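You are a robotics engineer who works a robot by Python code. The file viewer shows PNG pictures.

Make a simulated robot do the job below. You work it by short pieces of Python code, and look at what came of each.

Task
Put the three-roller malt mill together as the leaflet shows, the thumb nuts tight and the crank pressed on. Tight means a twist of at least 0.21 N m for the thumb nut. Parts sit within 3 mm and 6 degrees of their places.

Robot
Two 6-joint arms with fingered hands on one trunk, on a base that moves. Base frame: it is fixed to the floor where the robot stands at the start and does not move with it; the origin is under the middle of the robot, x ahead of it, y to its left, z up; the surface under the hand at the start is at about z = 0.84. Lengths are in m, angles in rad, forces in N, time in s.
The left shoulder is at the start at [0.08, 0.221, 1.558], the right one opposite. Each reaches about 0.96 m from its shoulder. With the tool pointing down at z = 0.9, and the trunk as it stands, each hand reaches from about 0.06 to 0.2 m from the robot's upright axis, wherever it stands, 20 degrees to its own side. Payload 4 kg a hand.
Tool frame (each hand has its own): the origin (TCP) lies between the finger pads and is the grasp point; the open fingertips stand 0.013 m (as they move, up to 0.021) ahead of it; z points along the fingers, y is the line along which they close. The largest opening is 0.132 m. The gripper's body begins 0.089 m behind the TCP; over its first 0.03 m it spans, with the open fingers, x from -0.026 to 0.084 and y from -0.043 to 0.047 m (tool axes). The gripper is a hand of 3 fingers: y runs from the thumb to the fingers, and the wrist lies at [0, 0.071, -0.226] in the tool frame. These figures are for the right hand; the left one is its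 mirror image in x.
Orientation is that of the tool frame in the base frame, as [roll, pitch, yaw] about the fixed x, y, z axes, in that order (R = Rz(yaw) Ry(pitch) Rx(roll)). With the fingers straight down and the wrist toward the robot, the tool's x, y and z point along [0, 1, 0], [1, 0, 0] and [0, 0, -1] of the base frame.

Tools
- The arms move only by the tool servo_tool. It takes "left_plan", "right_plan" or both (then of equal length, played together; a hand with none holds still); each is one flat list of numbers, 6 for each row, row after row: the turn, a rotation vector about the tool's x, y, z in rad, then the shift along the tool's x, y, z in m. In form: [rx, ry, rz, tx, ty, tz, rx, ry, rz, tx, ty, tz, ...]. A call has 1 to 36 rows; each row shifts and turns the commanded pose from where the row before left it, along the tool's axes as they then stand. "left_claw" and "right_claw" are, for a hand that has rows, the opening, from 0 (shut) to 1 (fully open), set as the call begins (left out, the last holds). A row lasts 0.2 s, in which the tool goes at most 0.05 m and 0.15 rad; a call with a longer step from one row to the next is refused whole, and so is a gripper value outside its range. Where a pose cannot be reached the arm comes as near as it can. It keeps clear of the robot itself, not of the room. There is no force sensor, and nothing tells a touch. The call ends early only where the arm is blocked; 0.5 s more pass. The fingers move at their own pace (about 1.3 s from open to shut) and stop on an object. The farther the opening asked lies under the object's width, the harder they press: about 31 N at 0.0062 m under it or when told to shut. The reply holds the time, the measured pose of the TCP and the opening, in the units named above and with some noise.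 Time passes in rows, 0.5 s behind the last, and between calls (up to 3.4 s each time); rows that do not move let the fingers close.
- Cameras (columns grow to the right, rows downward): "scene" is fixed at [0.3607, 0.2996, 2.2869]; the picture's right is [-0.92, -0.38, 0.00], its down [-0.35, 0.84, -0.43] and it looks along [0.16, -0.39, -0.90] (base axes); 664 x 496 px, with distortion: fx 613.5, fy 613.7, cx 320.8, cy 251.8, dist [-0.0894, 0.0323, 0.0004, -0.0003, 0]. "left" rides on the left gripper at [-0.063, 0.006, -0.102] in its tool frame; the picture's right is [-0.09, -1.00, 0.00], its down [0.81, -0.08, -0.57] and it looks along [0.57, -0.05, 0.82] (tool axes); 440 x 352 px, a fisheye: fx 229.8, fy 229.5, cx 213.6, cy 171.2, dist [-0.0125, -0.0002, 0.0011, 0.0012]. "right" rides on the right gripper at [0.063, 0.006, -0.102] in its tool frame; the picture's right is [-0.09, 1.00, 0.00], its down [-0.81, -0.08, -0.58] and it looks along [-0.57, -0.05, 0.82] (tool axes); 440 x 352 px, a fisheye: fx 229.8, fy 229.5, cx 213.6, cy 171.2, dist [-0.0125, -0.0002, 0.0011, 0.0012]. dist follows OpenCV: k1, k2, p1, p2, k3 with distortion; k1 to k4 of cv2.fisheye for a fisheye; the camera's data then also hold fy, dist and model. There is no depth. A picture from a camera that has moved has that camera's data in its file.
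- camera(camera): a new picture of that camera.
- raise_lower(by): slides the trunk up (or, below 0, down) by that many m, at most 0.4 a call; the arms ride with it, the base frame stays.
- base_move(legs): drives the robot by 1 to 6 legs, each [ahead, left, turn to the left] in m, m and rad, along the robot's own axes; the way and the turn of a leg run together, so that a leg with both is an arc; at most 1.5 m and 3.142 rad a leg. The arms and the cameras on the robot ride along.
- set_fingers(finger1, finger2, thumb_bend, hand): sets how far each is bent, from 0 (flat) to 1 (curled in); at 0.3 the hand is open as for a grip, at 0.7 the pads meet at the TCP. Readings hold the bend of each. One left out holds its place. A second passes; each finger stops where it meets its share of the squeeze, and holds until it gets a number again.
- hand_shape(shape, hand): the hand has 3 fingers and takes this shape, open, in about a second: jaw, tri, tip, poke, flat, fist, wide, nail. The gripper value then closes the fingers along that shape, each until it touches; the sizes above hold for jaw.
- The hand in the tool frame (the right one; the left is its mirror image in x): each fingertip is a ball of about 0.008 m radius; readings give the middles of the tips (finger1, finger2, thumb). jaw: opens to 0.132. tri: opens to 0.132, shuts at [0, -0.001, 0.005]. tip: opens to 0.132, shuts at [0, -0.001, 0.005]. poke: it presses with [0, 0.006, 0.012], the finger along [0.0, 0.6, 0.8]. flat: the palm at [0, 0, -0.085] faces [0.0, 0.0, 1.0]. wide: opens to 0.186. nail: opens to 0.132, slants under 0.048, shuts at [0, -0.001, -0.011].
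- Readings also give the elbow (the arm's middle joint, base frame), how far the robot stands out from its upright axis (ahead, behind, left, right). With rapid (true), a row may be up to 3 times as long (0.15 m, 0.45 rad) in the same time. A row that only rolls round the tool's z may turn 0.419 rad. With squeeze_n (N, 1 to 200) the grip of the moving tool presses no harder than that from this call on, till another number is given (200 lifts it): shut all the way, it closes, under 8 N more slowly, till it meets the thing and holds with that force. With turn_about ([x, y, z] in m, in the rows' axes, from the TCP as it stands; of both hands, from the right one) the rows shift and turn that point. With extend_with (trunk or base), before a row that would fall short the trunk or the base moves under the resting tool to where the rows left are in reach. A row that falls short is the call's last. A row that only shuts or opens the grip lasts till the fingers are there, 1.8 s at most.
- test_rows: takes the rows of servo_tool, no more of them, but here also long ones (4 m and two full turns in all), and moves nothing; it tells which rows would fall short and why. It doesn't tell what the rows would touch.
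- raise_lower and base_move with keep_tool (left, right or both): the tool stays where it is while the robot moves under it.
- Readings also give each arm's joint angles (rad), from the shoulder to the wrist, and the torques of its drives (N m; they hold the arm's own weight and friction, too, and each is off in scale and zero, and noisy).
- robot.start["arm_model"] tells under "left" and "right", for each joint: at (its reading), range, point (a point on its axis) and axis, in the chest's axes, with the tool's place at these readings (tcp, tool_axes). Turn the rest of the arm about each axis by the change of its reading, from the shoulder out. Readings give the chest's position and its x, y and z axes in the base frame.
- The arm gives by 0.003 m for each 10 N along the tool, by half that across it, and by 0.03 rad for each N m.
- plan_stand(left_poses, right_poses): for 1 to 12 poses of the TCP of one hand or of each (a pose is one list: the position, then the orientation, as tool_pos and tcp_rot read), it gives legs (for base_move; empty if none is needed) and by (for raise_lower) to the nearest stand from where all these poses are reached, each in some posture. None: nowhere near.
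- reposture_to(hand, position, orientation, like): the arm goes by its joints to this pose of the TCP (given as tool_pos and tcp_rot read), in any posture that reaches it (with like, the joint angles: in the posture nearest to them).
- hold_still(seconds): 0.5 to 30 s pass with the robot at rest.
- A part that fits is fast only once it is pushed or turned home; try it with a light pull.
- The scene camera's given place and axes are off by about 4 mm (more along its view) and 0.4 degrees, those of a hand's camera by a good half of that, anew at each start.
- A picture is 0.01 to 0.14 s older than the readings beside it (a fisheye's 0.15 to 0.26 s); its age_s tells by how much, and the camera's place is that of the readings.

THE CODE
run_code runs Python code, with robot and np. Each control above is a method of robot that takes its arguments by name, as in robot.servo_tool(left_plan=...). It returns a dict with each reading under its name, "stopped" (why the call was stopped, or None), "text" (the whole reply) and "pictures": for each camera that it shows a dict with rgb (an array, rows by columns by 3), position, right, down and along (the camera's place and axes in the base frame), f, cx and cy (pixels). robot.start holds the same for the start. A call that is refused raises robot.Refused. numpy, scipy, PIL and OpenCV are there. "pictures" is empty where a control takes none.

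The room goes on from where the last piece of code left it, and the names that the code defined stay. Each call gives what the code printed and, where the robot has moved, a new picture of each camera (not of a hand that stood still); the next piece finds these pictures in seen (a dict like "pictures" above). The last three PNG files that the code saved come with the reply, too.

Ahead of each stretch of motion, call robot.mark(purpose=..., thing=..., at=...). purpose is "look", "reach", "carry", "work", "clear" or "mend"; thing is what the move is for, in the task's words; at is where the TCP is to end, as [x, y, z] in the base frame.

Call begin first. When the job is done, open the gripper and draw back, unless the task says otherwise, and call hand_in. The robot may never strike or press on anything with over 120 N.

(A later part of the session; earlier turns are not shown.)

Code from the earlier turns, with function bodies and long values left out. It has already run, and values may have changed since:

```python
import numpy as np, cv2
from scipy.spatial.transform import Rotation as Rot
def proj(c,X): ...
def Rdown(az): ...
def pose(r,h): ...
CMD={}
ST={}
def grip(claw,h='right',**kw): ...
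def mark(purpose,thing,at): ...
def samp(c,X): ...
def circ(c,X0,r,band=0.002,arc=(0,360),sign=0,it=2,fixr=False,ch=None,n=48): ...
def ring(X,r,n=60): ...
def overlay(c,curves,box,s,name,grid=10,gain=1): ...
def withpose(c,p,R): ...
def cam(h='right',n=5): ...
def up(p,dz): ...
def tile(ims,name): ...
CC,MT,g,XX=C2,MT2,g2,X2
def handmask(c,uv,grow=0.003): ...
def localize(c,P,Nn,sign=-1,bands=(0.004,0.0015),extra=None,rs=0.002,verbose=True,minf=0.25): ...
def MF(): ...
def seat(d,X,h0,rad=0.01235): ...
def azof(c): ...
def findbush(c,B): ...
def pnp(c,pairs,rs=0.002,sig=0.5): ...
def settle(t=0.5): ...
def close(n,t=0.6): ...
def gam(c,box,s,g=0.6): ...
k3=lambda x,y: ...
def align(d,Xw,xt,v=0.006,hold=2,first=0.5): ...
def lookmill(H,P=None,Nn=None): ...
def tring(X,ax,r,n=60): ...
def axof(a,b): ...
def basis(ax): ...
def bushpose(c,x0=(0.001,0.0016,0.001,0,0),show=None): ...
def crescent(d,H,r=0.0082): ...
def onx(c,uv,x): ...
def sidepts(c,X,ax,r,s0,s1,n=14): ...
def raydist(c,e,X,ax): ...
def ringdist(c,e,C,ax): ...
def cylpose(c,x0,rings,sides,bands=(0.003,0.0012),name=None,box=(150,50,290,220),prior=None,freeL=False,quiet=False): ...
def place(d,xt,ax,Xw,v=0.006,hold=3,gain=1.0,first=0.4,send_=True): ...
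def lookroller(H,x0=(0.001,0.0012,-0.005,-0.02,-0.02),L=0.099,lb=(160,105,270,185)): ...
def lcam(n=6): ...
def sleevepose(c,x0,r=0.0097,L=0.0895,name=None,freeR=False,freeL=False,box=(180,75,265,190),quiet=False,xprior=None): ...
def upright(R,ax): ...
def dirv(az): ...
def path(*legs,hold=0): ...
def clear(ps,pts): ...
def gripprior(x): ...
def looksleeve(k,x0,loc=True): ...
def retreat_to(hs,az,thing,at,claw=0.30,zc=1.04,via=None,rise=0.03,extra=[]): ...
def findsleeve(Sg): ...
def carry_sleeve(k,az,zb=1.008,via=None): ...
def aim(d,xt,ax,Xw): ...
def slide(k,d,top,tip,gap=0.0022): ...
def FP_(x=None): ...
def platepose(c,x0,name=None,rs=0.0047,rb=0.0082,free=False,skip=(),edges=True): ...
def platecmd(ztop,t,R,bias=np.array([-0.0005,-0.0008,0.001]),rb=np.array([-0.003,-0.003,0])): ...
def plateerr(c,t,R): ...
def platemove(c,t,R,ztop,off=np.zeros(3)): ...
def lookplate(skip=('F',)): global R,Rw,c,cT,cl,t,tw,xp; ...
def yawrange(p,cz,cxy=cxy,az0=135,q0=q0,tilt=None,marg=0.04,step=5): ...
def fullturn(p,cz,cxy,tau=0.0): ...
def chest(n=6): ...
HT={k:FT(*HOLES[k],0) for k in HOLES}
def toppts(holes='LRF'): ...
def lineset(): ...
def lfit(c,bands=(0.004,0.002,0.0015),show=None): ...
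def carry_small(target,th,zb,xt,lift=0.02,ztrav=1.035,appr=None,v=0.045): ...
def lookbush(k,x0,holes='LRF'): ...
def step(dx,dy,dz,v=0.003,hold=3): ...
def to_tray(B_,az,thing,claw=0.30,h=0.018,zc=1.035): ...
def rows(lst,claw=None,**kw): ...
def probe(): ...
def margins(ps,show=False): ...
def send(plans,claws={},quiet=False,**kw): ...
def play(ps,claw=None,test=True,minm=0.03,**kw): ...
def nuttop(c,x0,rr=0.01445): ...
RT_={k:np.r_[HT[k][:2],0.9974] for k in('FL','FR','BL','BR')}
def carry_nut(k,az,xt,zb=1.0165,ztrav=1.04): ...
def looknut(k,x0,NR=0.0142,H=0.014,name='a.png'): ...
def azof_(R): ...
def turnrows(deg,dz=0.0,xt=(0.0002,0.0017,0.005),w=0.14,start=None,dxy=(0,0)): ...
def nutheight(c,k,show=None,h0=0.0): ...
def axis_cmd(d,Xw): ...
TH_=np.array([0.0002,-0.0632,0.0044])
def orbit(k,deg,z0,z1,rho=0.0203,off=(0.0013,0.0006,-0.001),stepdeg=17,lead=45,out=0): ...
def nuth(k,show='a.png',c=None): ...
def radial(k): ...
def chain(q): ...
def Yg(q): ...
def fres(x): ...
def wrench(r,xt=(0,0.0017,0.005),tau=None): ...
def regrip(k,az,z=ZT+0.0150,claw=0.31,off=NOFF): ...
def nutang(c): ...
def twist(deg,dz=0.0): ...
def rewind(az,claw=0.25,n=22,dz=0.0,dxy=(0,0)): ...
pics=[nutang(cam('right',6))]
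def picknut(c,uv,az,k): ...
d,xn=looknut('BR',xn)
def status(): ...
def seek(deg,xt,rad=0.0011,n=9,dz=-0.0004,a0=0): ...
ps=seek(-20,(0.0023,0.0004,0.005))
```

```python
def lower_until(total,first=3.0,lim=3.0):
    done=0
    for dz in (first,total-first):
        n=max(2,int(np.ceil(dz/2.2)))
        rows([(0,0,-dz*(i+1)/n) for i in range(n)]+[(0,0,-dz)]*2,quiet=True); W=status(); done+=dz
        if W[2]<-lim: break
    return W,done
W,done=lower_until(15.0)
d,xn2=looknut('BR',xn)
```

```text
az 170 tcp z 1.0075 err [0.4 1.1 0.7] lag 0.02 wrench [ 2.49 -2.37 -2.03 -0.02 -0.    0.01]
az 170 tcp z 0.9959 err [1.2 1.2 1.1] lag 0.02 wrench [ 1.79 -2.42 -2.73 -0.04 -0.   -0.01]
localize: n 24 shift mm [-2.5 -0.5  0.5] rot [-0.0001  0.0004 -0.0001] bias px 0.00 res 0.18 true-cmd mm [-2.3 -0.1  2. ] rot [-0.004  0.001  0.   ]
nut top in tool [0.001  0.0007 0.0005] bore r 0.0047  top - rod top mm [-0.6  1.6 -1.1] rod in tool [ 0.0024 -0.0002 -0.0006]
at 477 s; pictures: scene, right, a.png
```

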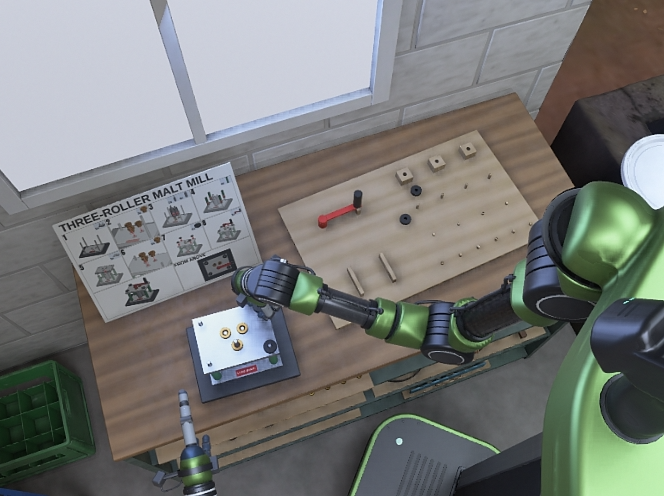

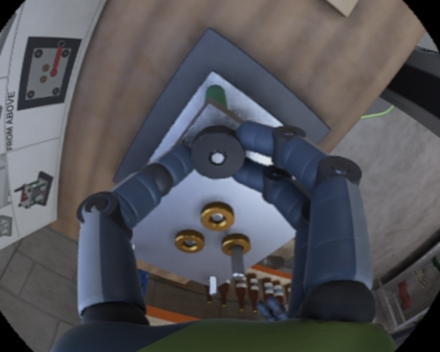

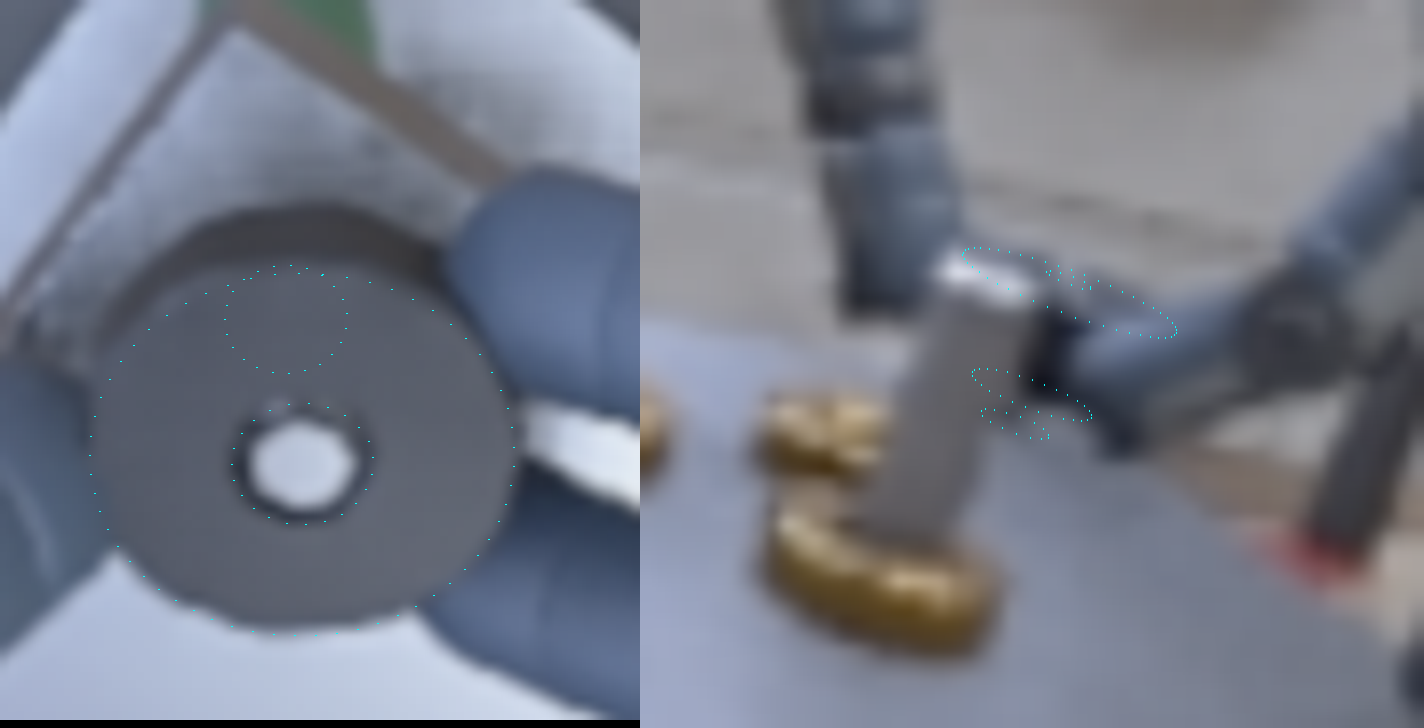

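```python
mark('work','thumb nut',up(HT['BR'],0.015))
p,Rc=CMD['right']; st=(p+[-0.0006,0.0008,-0.001],Rc)
ps=[st]+turnrows(84,-0.0004,xt=(0.002,0.0005,0.005),start=st); print(margins(ps))
play(ps+[ps[-1]]*2,quiet=True); W=status()
h,d,Xr=nuth('BR'); print('axis in command frame',((axis_cmd(d,up(Xr,h))-RT_['BR'])*1000).round(1))
```

```text
0.09892757737837599
az 86 tcp z 0.9957 err [ 1.1 -0.8  2.3] lag 0.24 wrench [ 0.01  0.03 -3.62 -0.02  0.03 -0.11]
nut top - rod top 3.0 mm rod seen - model [-0.3  0.5  0. ] thumb [  2.6 -22.1  -1.2] [0.47, 14.18, 0.47, 5.32, -0.2, -0.34, 0.14]
axis in command frame [ 0.1  4.1 -4. ]
at 480 s; pictures: scene, right, a.png
```

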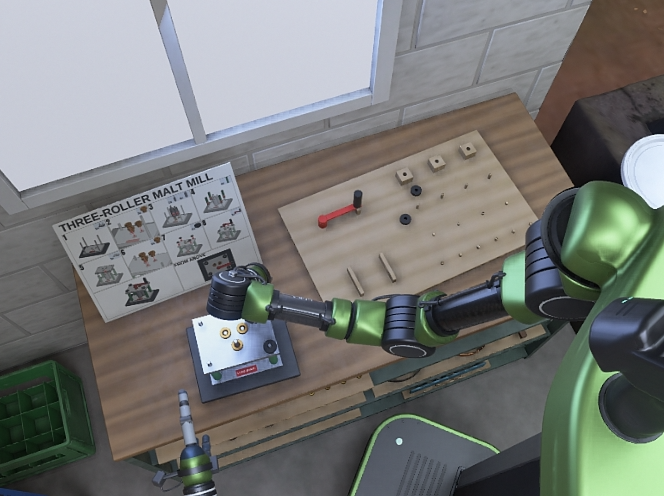

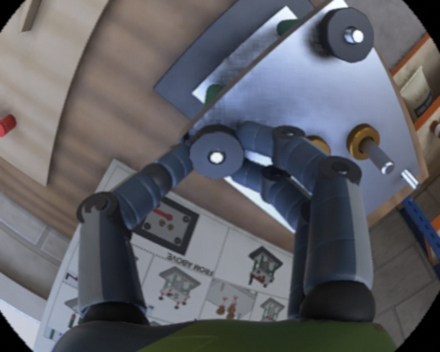

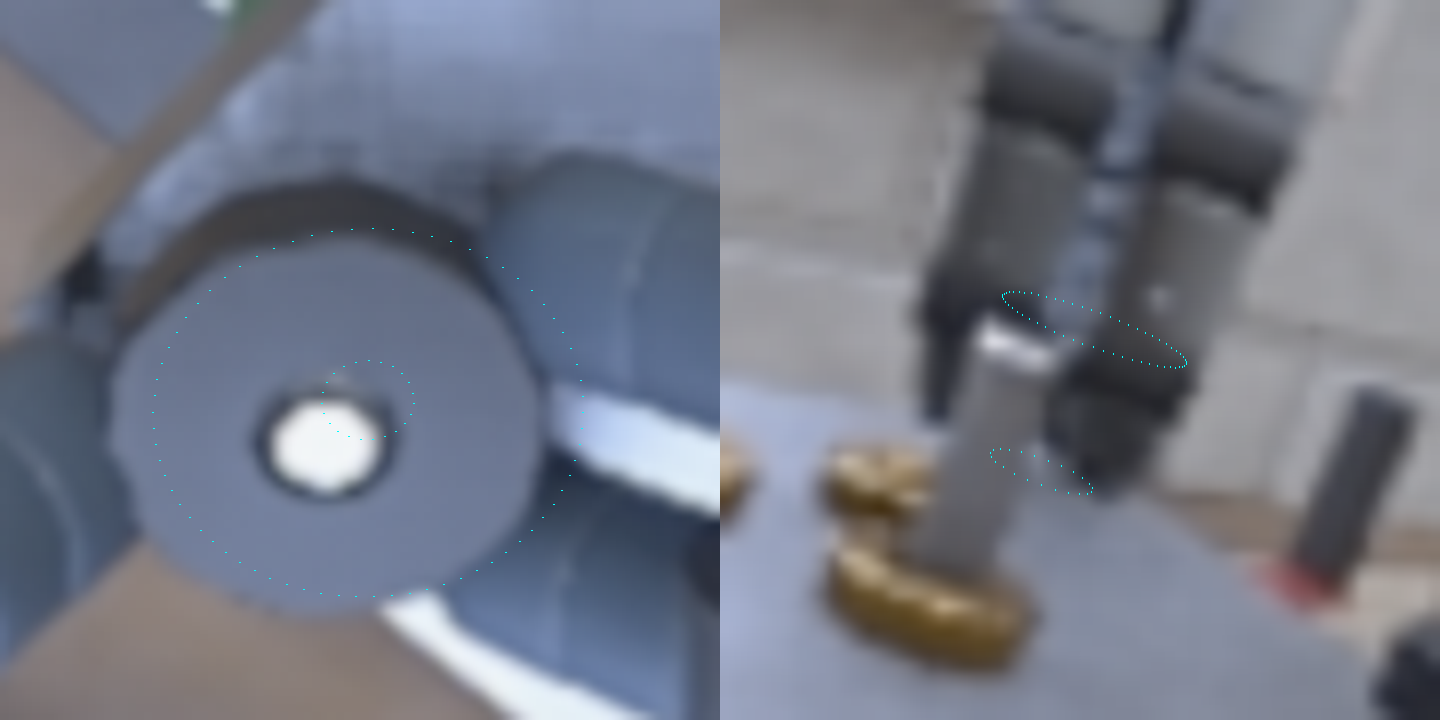

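```python
def to_orbit(k,azo,xt,claw=0.82,shift=0.036,late=0.55):
    p0,R0=CMD['right']; C=p0+R0@np.array(xt); off=np.r_[(C-RT_[k])[:2],-0.0005]; da=np.radians((azo-azof_(R0)+180)%360-180); n=max(8,int(np.ceil(abs(da)/0.135))+1); ps=[]
    for i in range(n+2):
        f=min(1,(i+0.5)/(n-0.5)); g=np.clip(((i+1)/(n+2)-late)/(1-late),0,1); g=g*g*(3-2*g)
        Rr=Rot.from_rotvec([0,0,da*f]).as_matrix()@R0; o=np.array(xt)*[1,1,0]*(1-g)+np.array([0,0.0017-shift,0])*g
        ps.append((np.r_[(C-Rr@o)[:2],p0[2]+0.010-0.003*g],Rr))
    play(ps,claw,squeeze_n=200,quiet=True); print('off',off); return off
offBR=to_orbit('BR',163,(0.0018,0.0005,0.005)); settle(0.5)
h,d,Xr=nuth('BR'); print(ST['r']['right_fingertips'], 'axis in command frame',((axis_cmd(d,Xr)-RT_['BR'])*1000).round(1))
ps=orbit('BR',720,0.9922,0.9910,rho=0.0188,off=offBR,stepdeg=20); print(margins(ps))
def sweep(ps,tips,pts):
    return min(np.linalg.norm((p+np.array(tips)@R_.T)[:,None,:2]-np.array(pts)[None,:,:2],axis=2).min() for p,R_ in ps)
print('fingers to FR nut centre',sweep(ps,ST['r']['right_fingertips'][:2],[HT['FR']]),'thumb to R bush',sweep(ps,ST['r']['right_fingertips'][2:],[HT['R']]))
```

```text
off [ 0.0012  0.0014 -0.0005]
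nut top - rod top -1.9 mm rod seen - model [-0.4  0.7  0. ] thumb [28.2 -9.8 -1.6] [0.58, 10.55, 0.58, 7.01, -0.18, 0.19, 0.07]
[[0.0126, 0.0617, 0.0054], [-0.0119, 0.0622, 0.005], [0.0002, -0.0629, 0.0039]] axis in command frame [0.4 2.6 0.6]
0.34296993312669644
fingers to FR nut centre 0.04178201378513052 thumb to R bush 0.04084886187549745
at 484 s; pictures: scene, right, a.png
```

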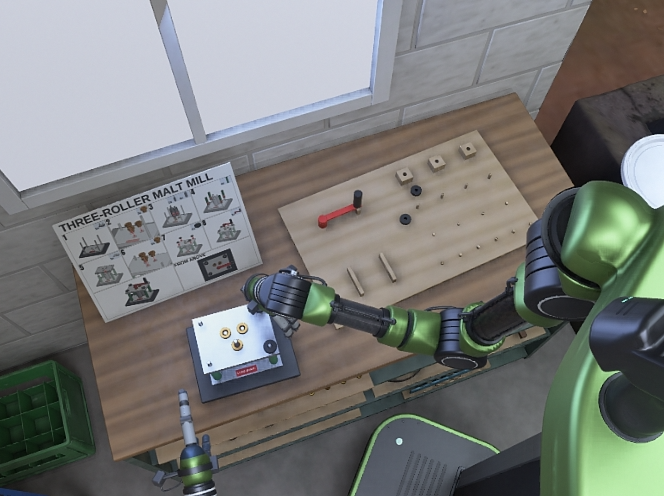

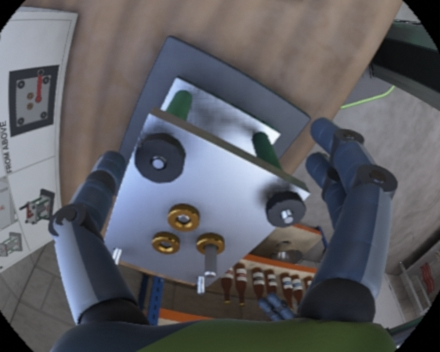

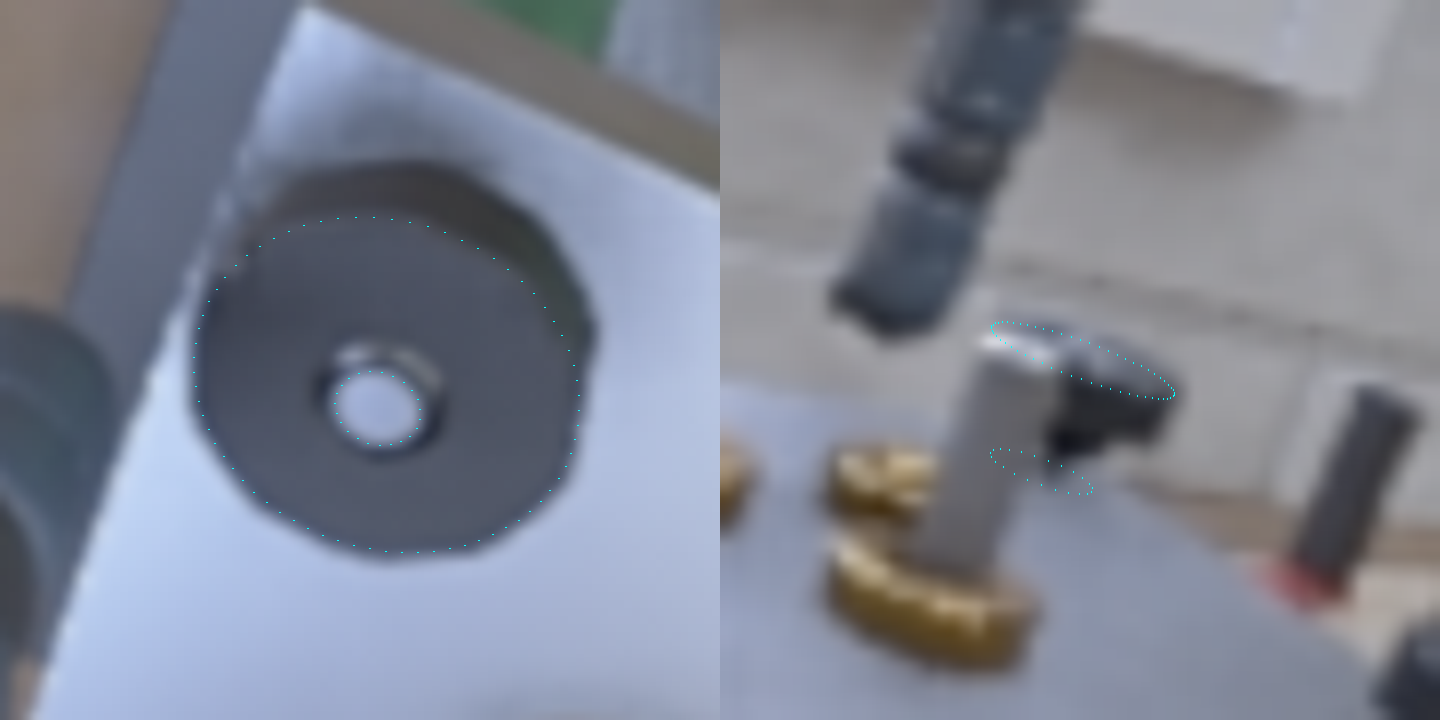

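```python
offBR=np.array([0.0008,0.0019,0.0003])
ps=orbit('BR',720,0.9922,0.9905,rho=0.0186,off=offBR,stepdeg=20)
play(ps,quiet=True); settle(0.5); h,d,Xr=nuth('BR'); radial('BR')
```

```text
nut top - rod top -3.7 mm rod seen - model [-0.2  0.7  0. ] thumb [19.6 -6.9 -4.3] [0.66, 8.12, 0.43, 6.63, -0.38, -0.52, -0.03]
  angle -12 cmd r 18.9 read r 22.0 z 16.3 tip [ 0.0001 -0.0638  0.004 ] [0.66, 8.12, 0.43, 6.63, -0.38, -0.52, -0.03]
at 492 s; pictures: scene, right, a.png
```

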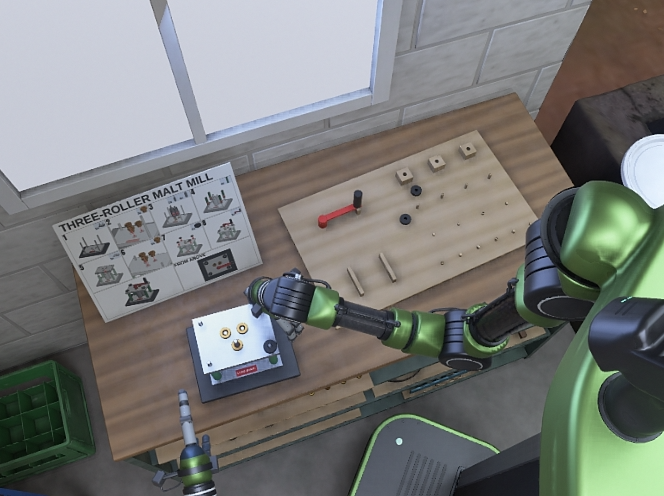

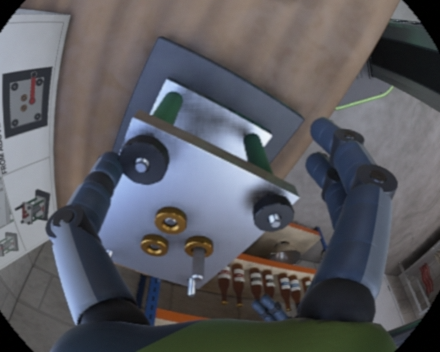

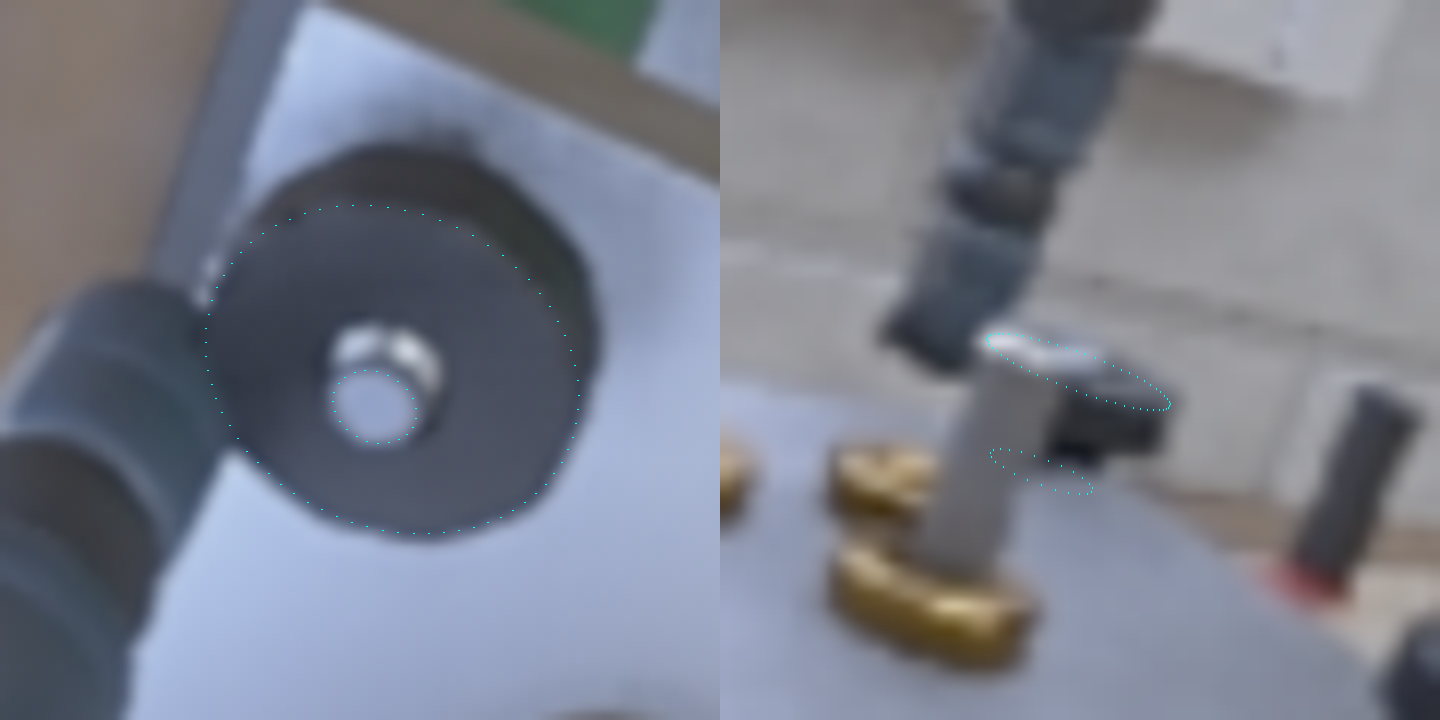

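```python
ps=orbit('BR',720,0.9882,0.9878,rho=0.0183,off=offBR,stepdeg=20,lead=30)
play(ps,quiet=True); settle(0.5); h,d,Xr=nuth('BR'); radial('BR')
```

```text
nut top - rod top -6.2 mm rod seen - model [-0.1  0.7  0. ] thumb [19.4 -5.9 -5. ] [0.9, 7.22, 0.65, 6.56, -0.34, -0.71, -0.02]
  angle -12 cmd r 18.6 read r 21.0 z 14.6 tip [-0.0002 -0.0637  0.0035] [0.9, 7.22, 0.65, 6.56, -0.34, -0.71, -0.02]
at 500 s; pictures: scene, a.png
```

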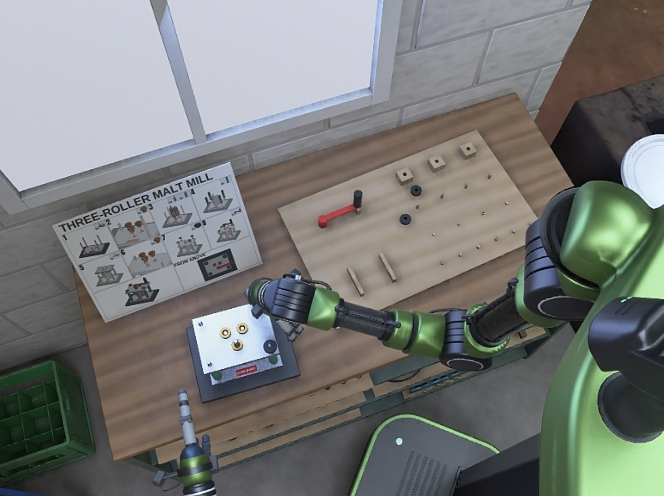

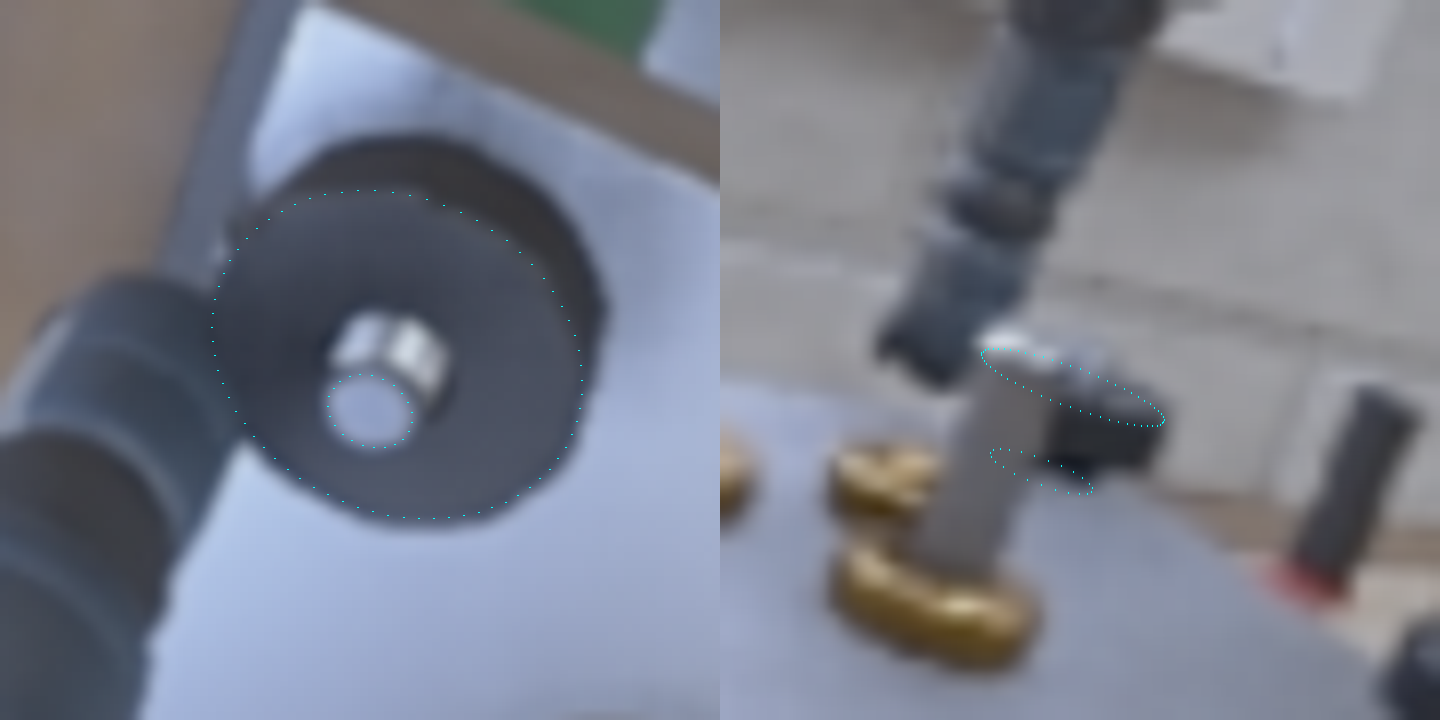

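```python
def nutfit(d,k):
    Xr,rr,e=circ(d,RT_[k],0.0031,band=0.0018,sign=-1,it=3,fixr=True); a=np.arctan2(*(d['position']-Xr)[1::-1])
    an=a+np.radians(np.arange(0,360,4)); U=np.c_[np.cos(an),np.sin(an),0*an]; far=np.cos(an-a)<0.05; near=np.cos(an-a)>0.5; best=(-9,)
    for r_ in (0.0144,0.0146,0.0148):
        for h in np.arange(-0.008,0.002,0.0001):
            X=up(Xr,h); o,uv=samp(d,X+U*(r_+0.0005)); i,_=samp(d,X+U*(r_-0.0005)); ok=handmask(d,uv,0.0)
            g=np.log(o.sum(1)+10)-np.log(i.sum(1)+10); s=(np.clip(g,-.1,.6)*far*ok).sum()+2*(np.clip(-g,-.05,.3)*near*ok).sum()
            if s>best[0]: best=(s,h,r_)
    return best[1],best[2],Xr
ims=[]
for k in ('BR','FR'):
    h,r_,Xr=nutfit(d,k); print(k,h,r_); u,v=proj(d,RT_[k]).round().astype(int)
    ims.append(overlay(dict(d,rgb=255*(d['rgb']/255)**0.7),[ring(Xr,0.0031,24),ring(up(Xr,h),r_,72)],(u-35,v-40,u+35,v+30),10,None,0))
tile(ims,'a.png'); status(); print(wrench(ST['r'],TH_)[0].round(2))
```

```text
BR -0.005900000000000013 0.0146
FR -0.00640000000000001 0.0146
az 163 tcp z 0.9953 err [ 1.5 -1.6  2.8] lag 0.09 wrench [-3.53 -1.11 -0.55  0.01  0.   -0.11]
[-3.41 -1.14 -0.56  0.01 -0.    0.03]
at 500 s; pictures: a.png
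```

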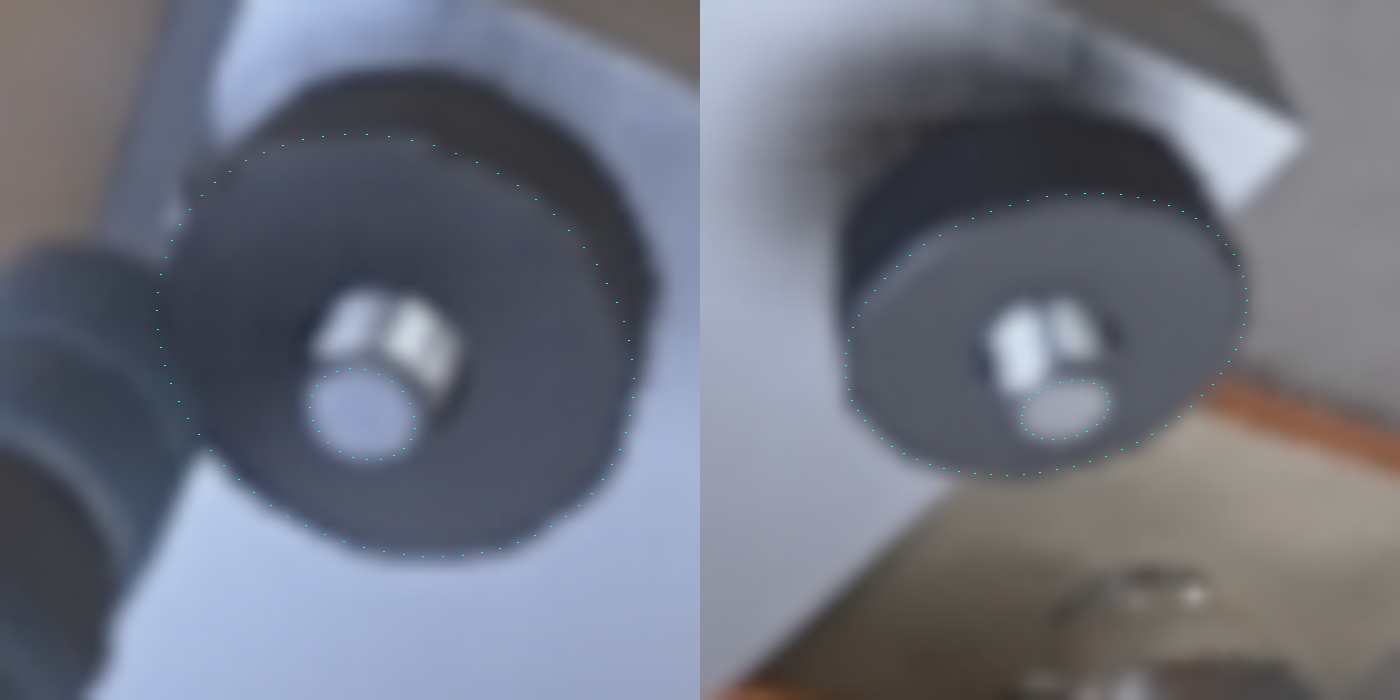

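```python
mark('reach','thumb nut',up(HT['BR'],0.015))
regrip('BR',170,z=0.9916,off=np.array([0.0009,0.0018,0]))
def nutintool(k):
    c=cam('right',8); cT=withpose(c,*MT['right']); cT['tp']=(np.zeros(3),np.eye(3))
    z=c['tp'][0][2]+0.0005-0.9974
    Xr,rr,e=circ(cT,[-0.0005,0.0014,z],0.0031,band=0.003,sign=-1,it=4,fixr=True)
    overlay(dict(cT,rgb=255*(c['rgb']/255)**0.7),[ring(Xr,0.0031,24),ring(up(Xr,0.0062),0.0146,72)],(170,110,270,200),8,'a.png',0); print('rod top in tool',Xr.round(4)); return c,Xr
c,Xr=nutintool('BR'); status()
```

```text
t501.7 right [ 0.6675 -0.0772  0.9985] err mm [-0.3 -0.8  2.7] rot [-0.003  0.001 -0.001] w 0.1091 q [-0.182, 0.147, 0.0, 1.733, -0.304, -1.246, -2.688] stopped None
t503.2 right [ 0.6811 -0.0821  0.9944] err mm [ 2.2 -2.4  2.8] rot [-0.001 -0.002 -0.001] w 0.037 q [-0.154, 0.162, 0.0, 1.7, -0.225, -1.194, -2.805] stopped None
rod top in tool [-0.0022  0.0022 -0.0017]
az 170 tcp z 0.9944 err [ 2.2 -2.4  2.8] lag -0.04 wrench [-0.67 -0.03  0.74  0.03 -0.02  0.01]
at 503 s; pictures: scene, right, a.png
```

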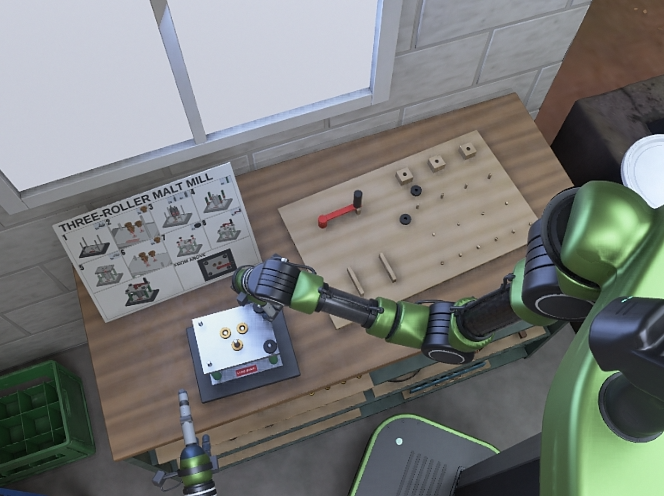

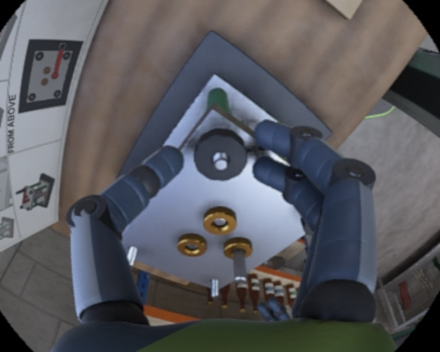

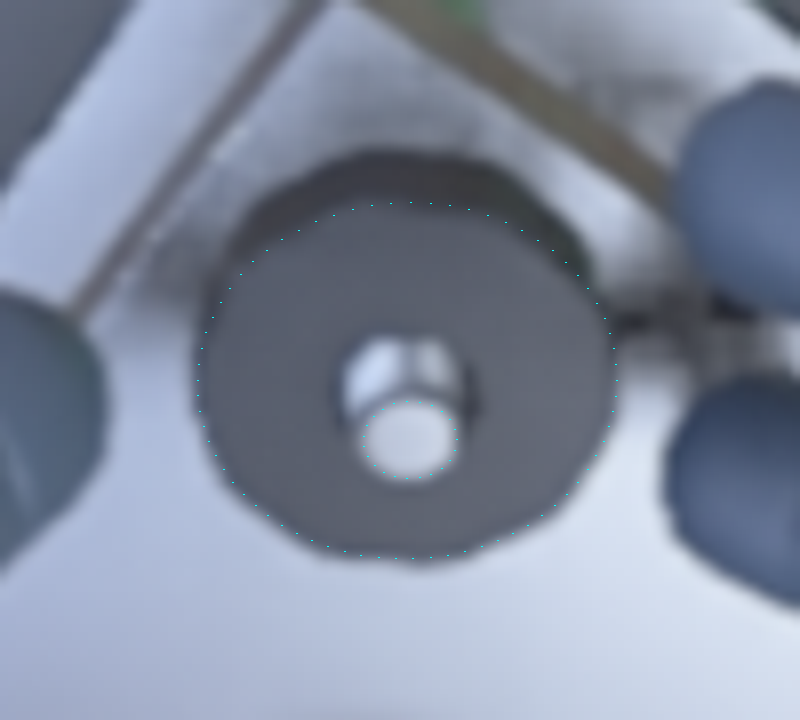

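```python
def centre_and_twist(k,Xr,steps,n=24,lim=0.42):
    global pics
    p,Rc=CMD['right']; dv=Rc@(np.array(Xr)-[0.0006,0.0014,-0.0052]); print('shift',(dv*1000).round(1))
    play([(p+dv*0.6,Rc),(p+dv,Rc),(p+dv,Rc)],test=False,quiet=True); status()
    r=close(n); status(); pics=[nutang(cam('right',6))]
    mark('work','thumb nut',up(HT[k],0.015))
    for s_ in steps:
        twist(s_); W=wrench(ST['r'])[0]
        if W[5]<-lim: break
    tile(pics,'a.png'); return W
W=centre_and_twist('BR',Xr,(34,26,26))
```

```text
shift [-0.3  2.9 -3.5]
az 170 tcp z 0.9915 err [-0.5 -2.5  3.4] lag -0.04 wrench [ 0.59  0.74 -2.14  0.03  0.03  0.14]
w 0.0291 [[0.0122, 0.0213, 0.0052], [-0.012, 0.0158, 0.0038], [-0.0004, -0.0183, 0.0016]]
az 170 tcp z 0.9905 err [ 0.4 -0.6  2.4] lag -0.10 wrench [ 3.1   0.28 -0.6   0.04  0.08 -0.01]
az 136 lag deg -0.07 err [-0.9 -4.8  2.8] wrench [ 3.47  5.53  0.5  -0.06 -0.03 -0.06] [[0.0117, 0.017, 0.004], [-0.0126, 0.0153, 0.0036], [0.0003, -0.0171, 0.0022]]
az 110 lag deg 0.20 err [-2.1 -3.2  3.4] wrench [ 5.02  3.5  -2.5   0.03  0.08 -0.14] [[0.012, 0.0158, 0.0037], [-0.0126, 0.0153, 0.0036], [0.0004, -0.0182, 0.0023]]
az 84 lag deg 0.12 err [-1.9 -2.3  2.4] wrench [ 2.52  2.75 -2.09 -0.    0.03 -0.11] [[0.012, 0.0158, 0.0037], [-0.0126, 0.0153, 0.0036], [0.0004, -0.0182, 0.0023]]
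at 511 s; pictures: scene, right, a.png
```

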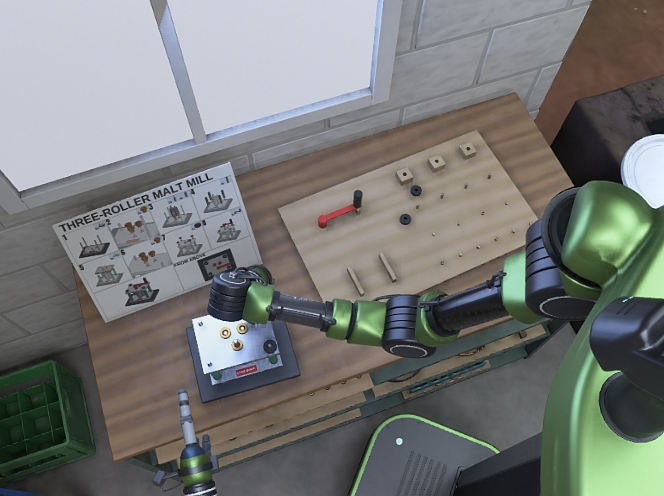

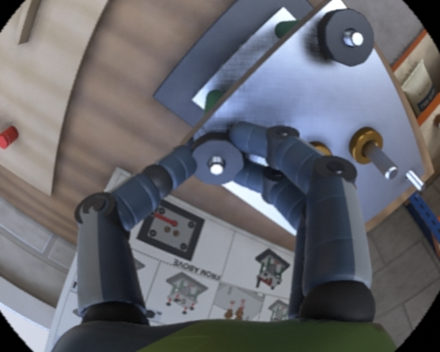

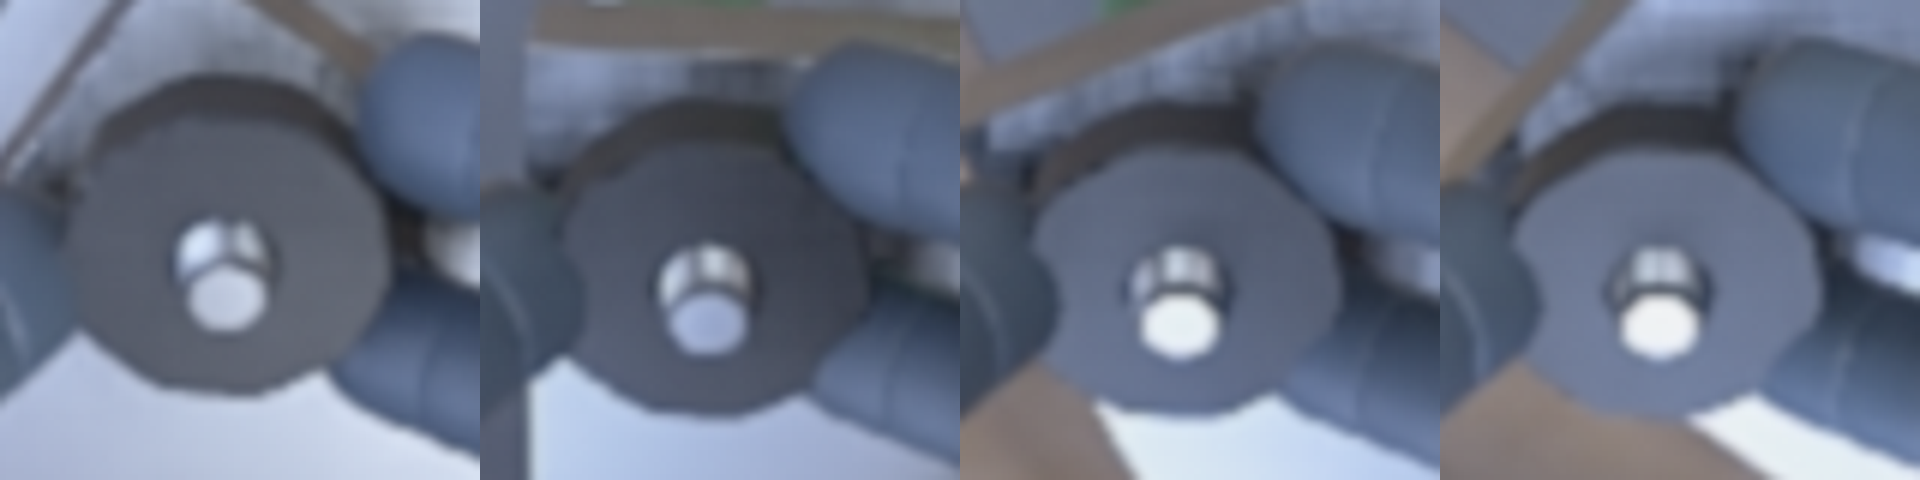

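```python
def more(az,steps,dxy,n=24,lim=0.42,dz=0.0):
    global pics
    rewind(az,n=n,dxy=dxy,dz=dz); pics=[nutang(cam('right',6))]
    for s_ in steps:
        twist(s_); W=wrench(ST['r'])[0]
        if W[5]<-lim: break
    tile(pics,'a.png'); return W
W=more(168,(30,26,26),(-0.0008,-0.0014),dz=0.0004)
```

```text
regrip 0.023 [-0.31  0.03 -3.63 -0.01  0.01 -0.07]
az 138 lag deg -0.12 err [ 1.  -1.5  2.8] wrench [ 1.09 -0.08 -2.4   0.02 -0.   -0.05] [[0.0117, 0.018, 0.0041], [-0.0126, 0.0169, 0.0052], [0.0002, -0.0185, 0.0029]]
az 112 lag deg 0.04 err [ 1.5 -1.4  4. ] wrench [-2.27  0.61 -2.64 -0.11 -0.02 -0.19] [[0.0122, 0.0173, 0.0056], [-0.0126, 0.0169, 0.0052], [0.0002, -0.0185, 0.0029]]
az 86 lag deg 0.30 err [ 1.6 -1.7  2.7] wrench [-2.86 -0.61 -3.19 -0.01  0.05 -0.17] [[0.0122, 0.0173, 0.0056], [-0.0126, 0.0169, 0.0052], [0.0002, -0.0185, 0.0029]]
at 521 s; pictures: scene, a.png
```

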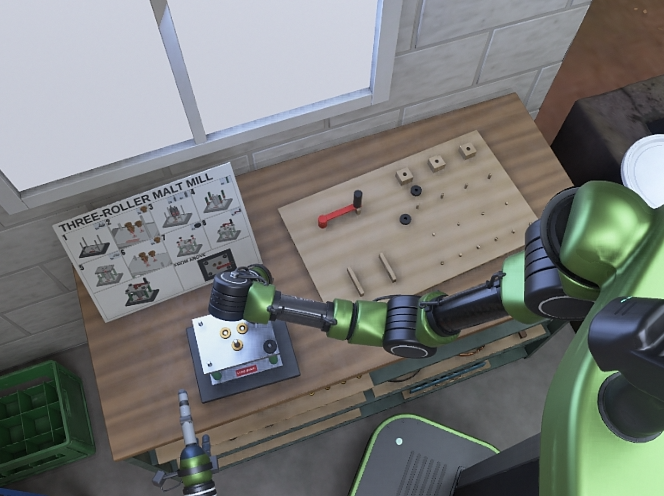

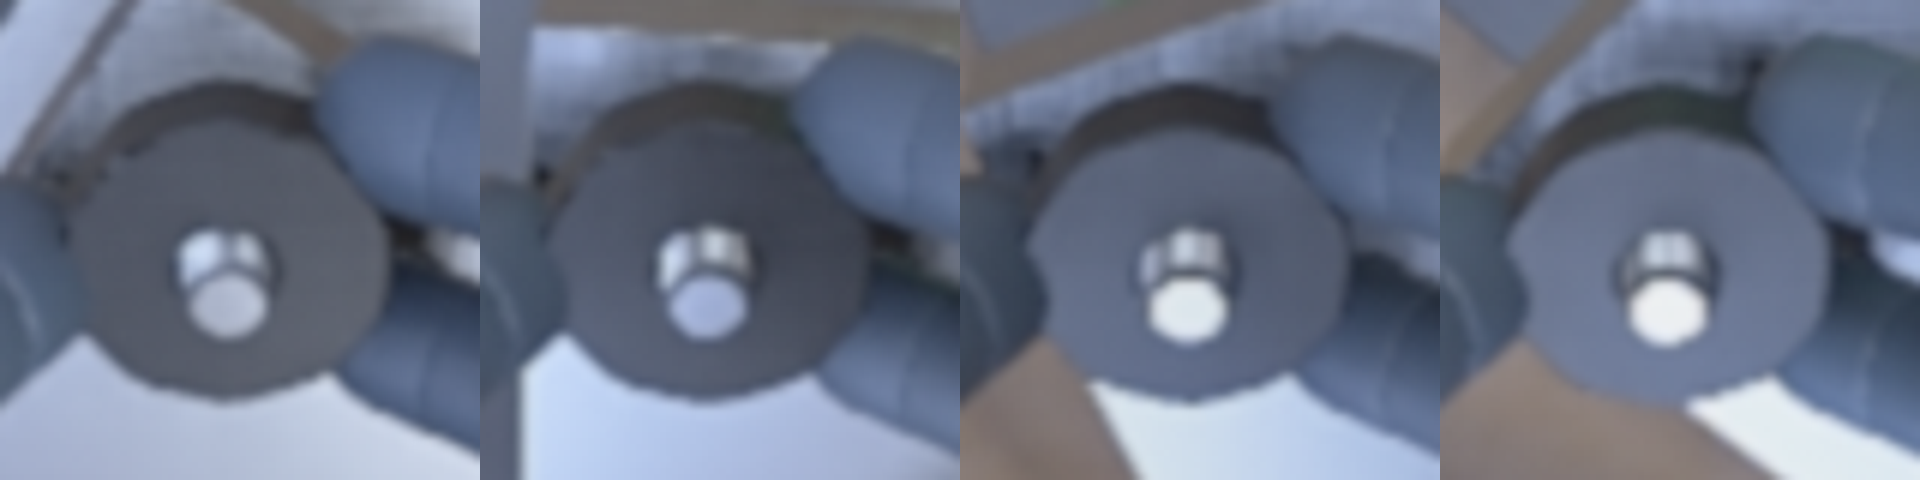

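```python
W=more(168,(24,20,20,18),(0.0003,0.0),dz=0.0005)
```

```text
regrip 0.0248 [ 0.18  0.71 -2.09 -0.    0.01 -0.22]
az 144 lag deg -0.05 err [ 0.6 -2.2  2.6] wrench [-0.37  1.59 -0.14 -0.04  0.01 -0.12] [[0.0118, 0.0177, 0.0043], [-0.0121, 0.0174, 0.004], [0.0003, -0.0187, 0.0031]]
az 124 lag deg 0.07 err [-0.6 -3.4  2.2] wrench [-0.33  2.87  1.65 -0.09  0.   -0.19] [[0.0118, 0.0177, 0.0043], [-0.0121, 0.0174, 0.004], [0.0003, -0.0187, 0.0031]]
az 104 lag deg 0.30 err [-0.5 -3.   2.2] wrench [ 1.23  2.43  1.13 -0.03  0.05 -0.31] [[0.0118, 0.0177, 0.0043], [-0.0121, 0.0174, 0.004], [0.0003, -0.0187, 0.0031]]
az 86 lag deg 0.59 err [ 0.2 -0.8  2.7] wrench [ 1.31  0.28 -1.47 -0.06  0.02 -0.35] [[0.0118, 0.0177, 0.0043], [-0.0121, 0.0174, 0.004], [0.0003, -0.0187, 0.0031]]
at 532 s; pictures: scene
```

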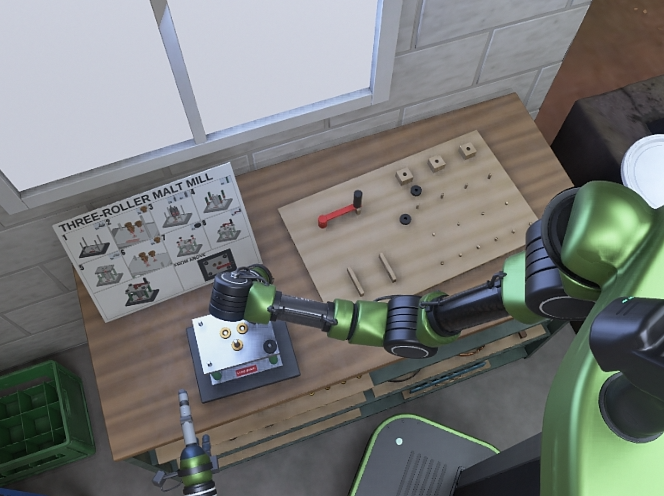

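```python
W=more(140,(20,16,16),(0.0,-0.0004),lim=0.5,n=26); print(len(pics)); tile(pics[:4],'a.png')
```

```text
regrip 0.0221 [-0.13  1.44 -2.2  -0.05 -0.04 -0.13]
az 120 lag deg 0.57 err [-2.2 -2.5  3.1] wrench [ 1.27  2.37 -2.85 -0.09  0.02 -0.32] [[0.012, 0.0152, 0.0047], [-0.0116, 0.019, 0.0044], [0.0002, -0.0193, 0.0025]]
az 104 lag deg 1.10 err [-4.4 -3.   2.7] wrench [ 6.51  2.24 -3.53 -0.05  0.03 -0.5 ] [[0.0128, 0.0144, 0.0039], [-0.0116, 0.019, 0.0044], [0.0002, -0.0193, 0.0025]]
az 88 lag deg 0.59 err [-5.6 -2.2  3.7] wrench [13.4   0.25 -2.93 -0.05  0.06 -0.41] [[0.0131, 0.0105, 0.0041], [-0.0117, 0.0205, 0.0052], [-0.0009, -0.0179, 0.0028]]
4
at 540 s; pictures: scene, right, a.png
```

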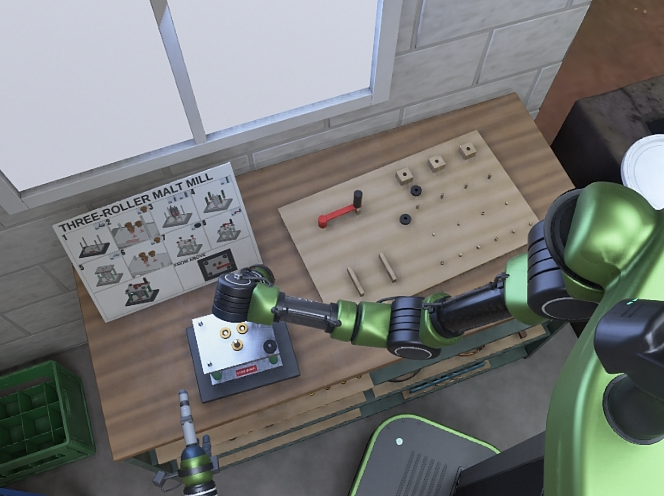

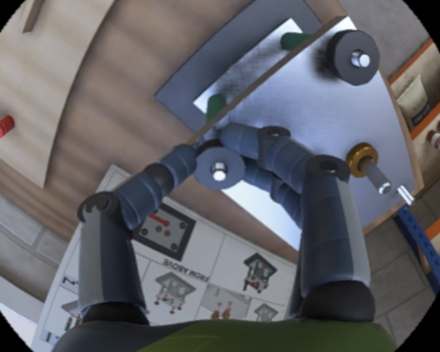

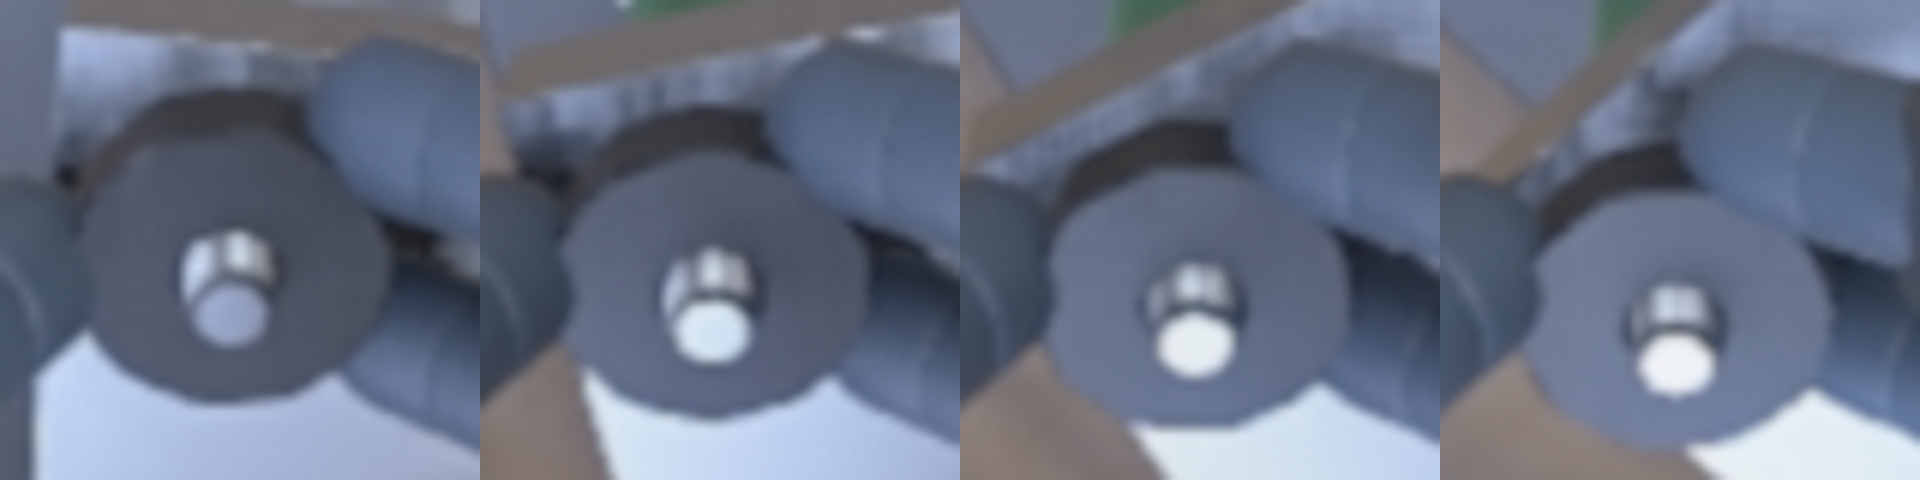

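```python
mark('clear','thumb nut',up(CMD['right'][0],0.045))
grip(0.30,squeeze_n=14,quiet=True)
N2=np.array([0.4535,-0.4805,0.869])
p,Rc=CMD['right']; hs=up(N2,0.018)-np.array([0.001,-0.001,0.002])
W=[(np.r_[p[:2],1.02],None),(np.r_[p[:2]+[-0.02,-0.035],1.025],Rdown(92)),(np.r_[hs[:2]+[0.025,0.045],0.96],Rdown(104)),(up(hs,0.03),Rdown(105)),(hs,Rdown(105))]
ps=path(([(up(p,0.014),None)],0.010,0),(W,0.045,0.012),hold=3); print(len(ps),margins(ps))
mark('reach','thumb nut',N2); play(ps,0.33)
c=cam('right',8); gam(c,(120,60,320,220),5,0.7).save('a.png')
```

```text
20 0.06646831342748727
t545.7 right [ 0.4504 -0.4823  0.8861] err mm [-2.1 -2.8  1.1] rot [-0.004  0.    -0.003] w 0.0442 q [0.824, -0.005, 0.0, 1.585, -0.372, -0.969, -2.543] stopped None
at 546 s; pictures: scene, right, a.png
```

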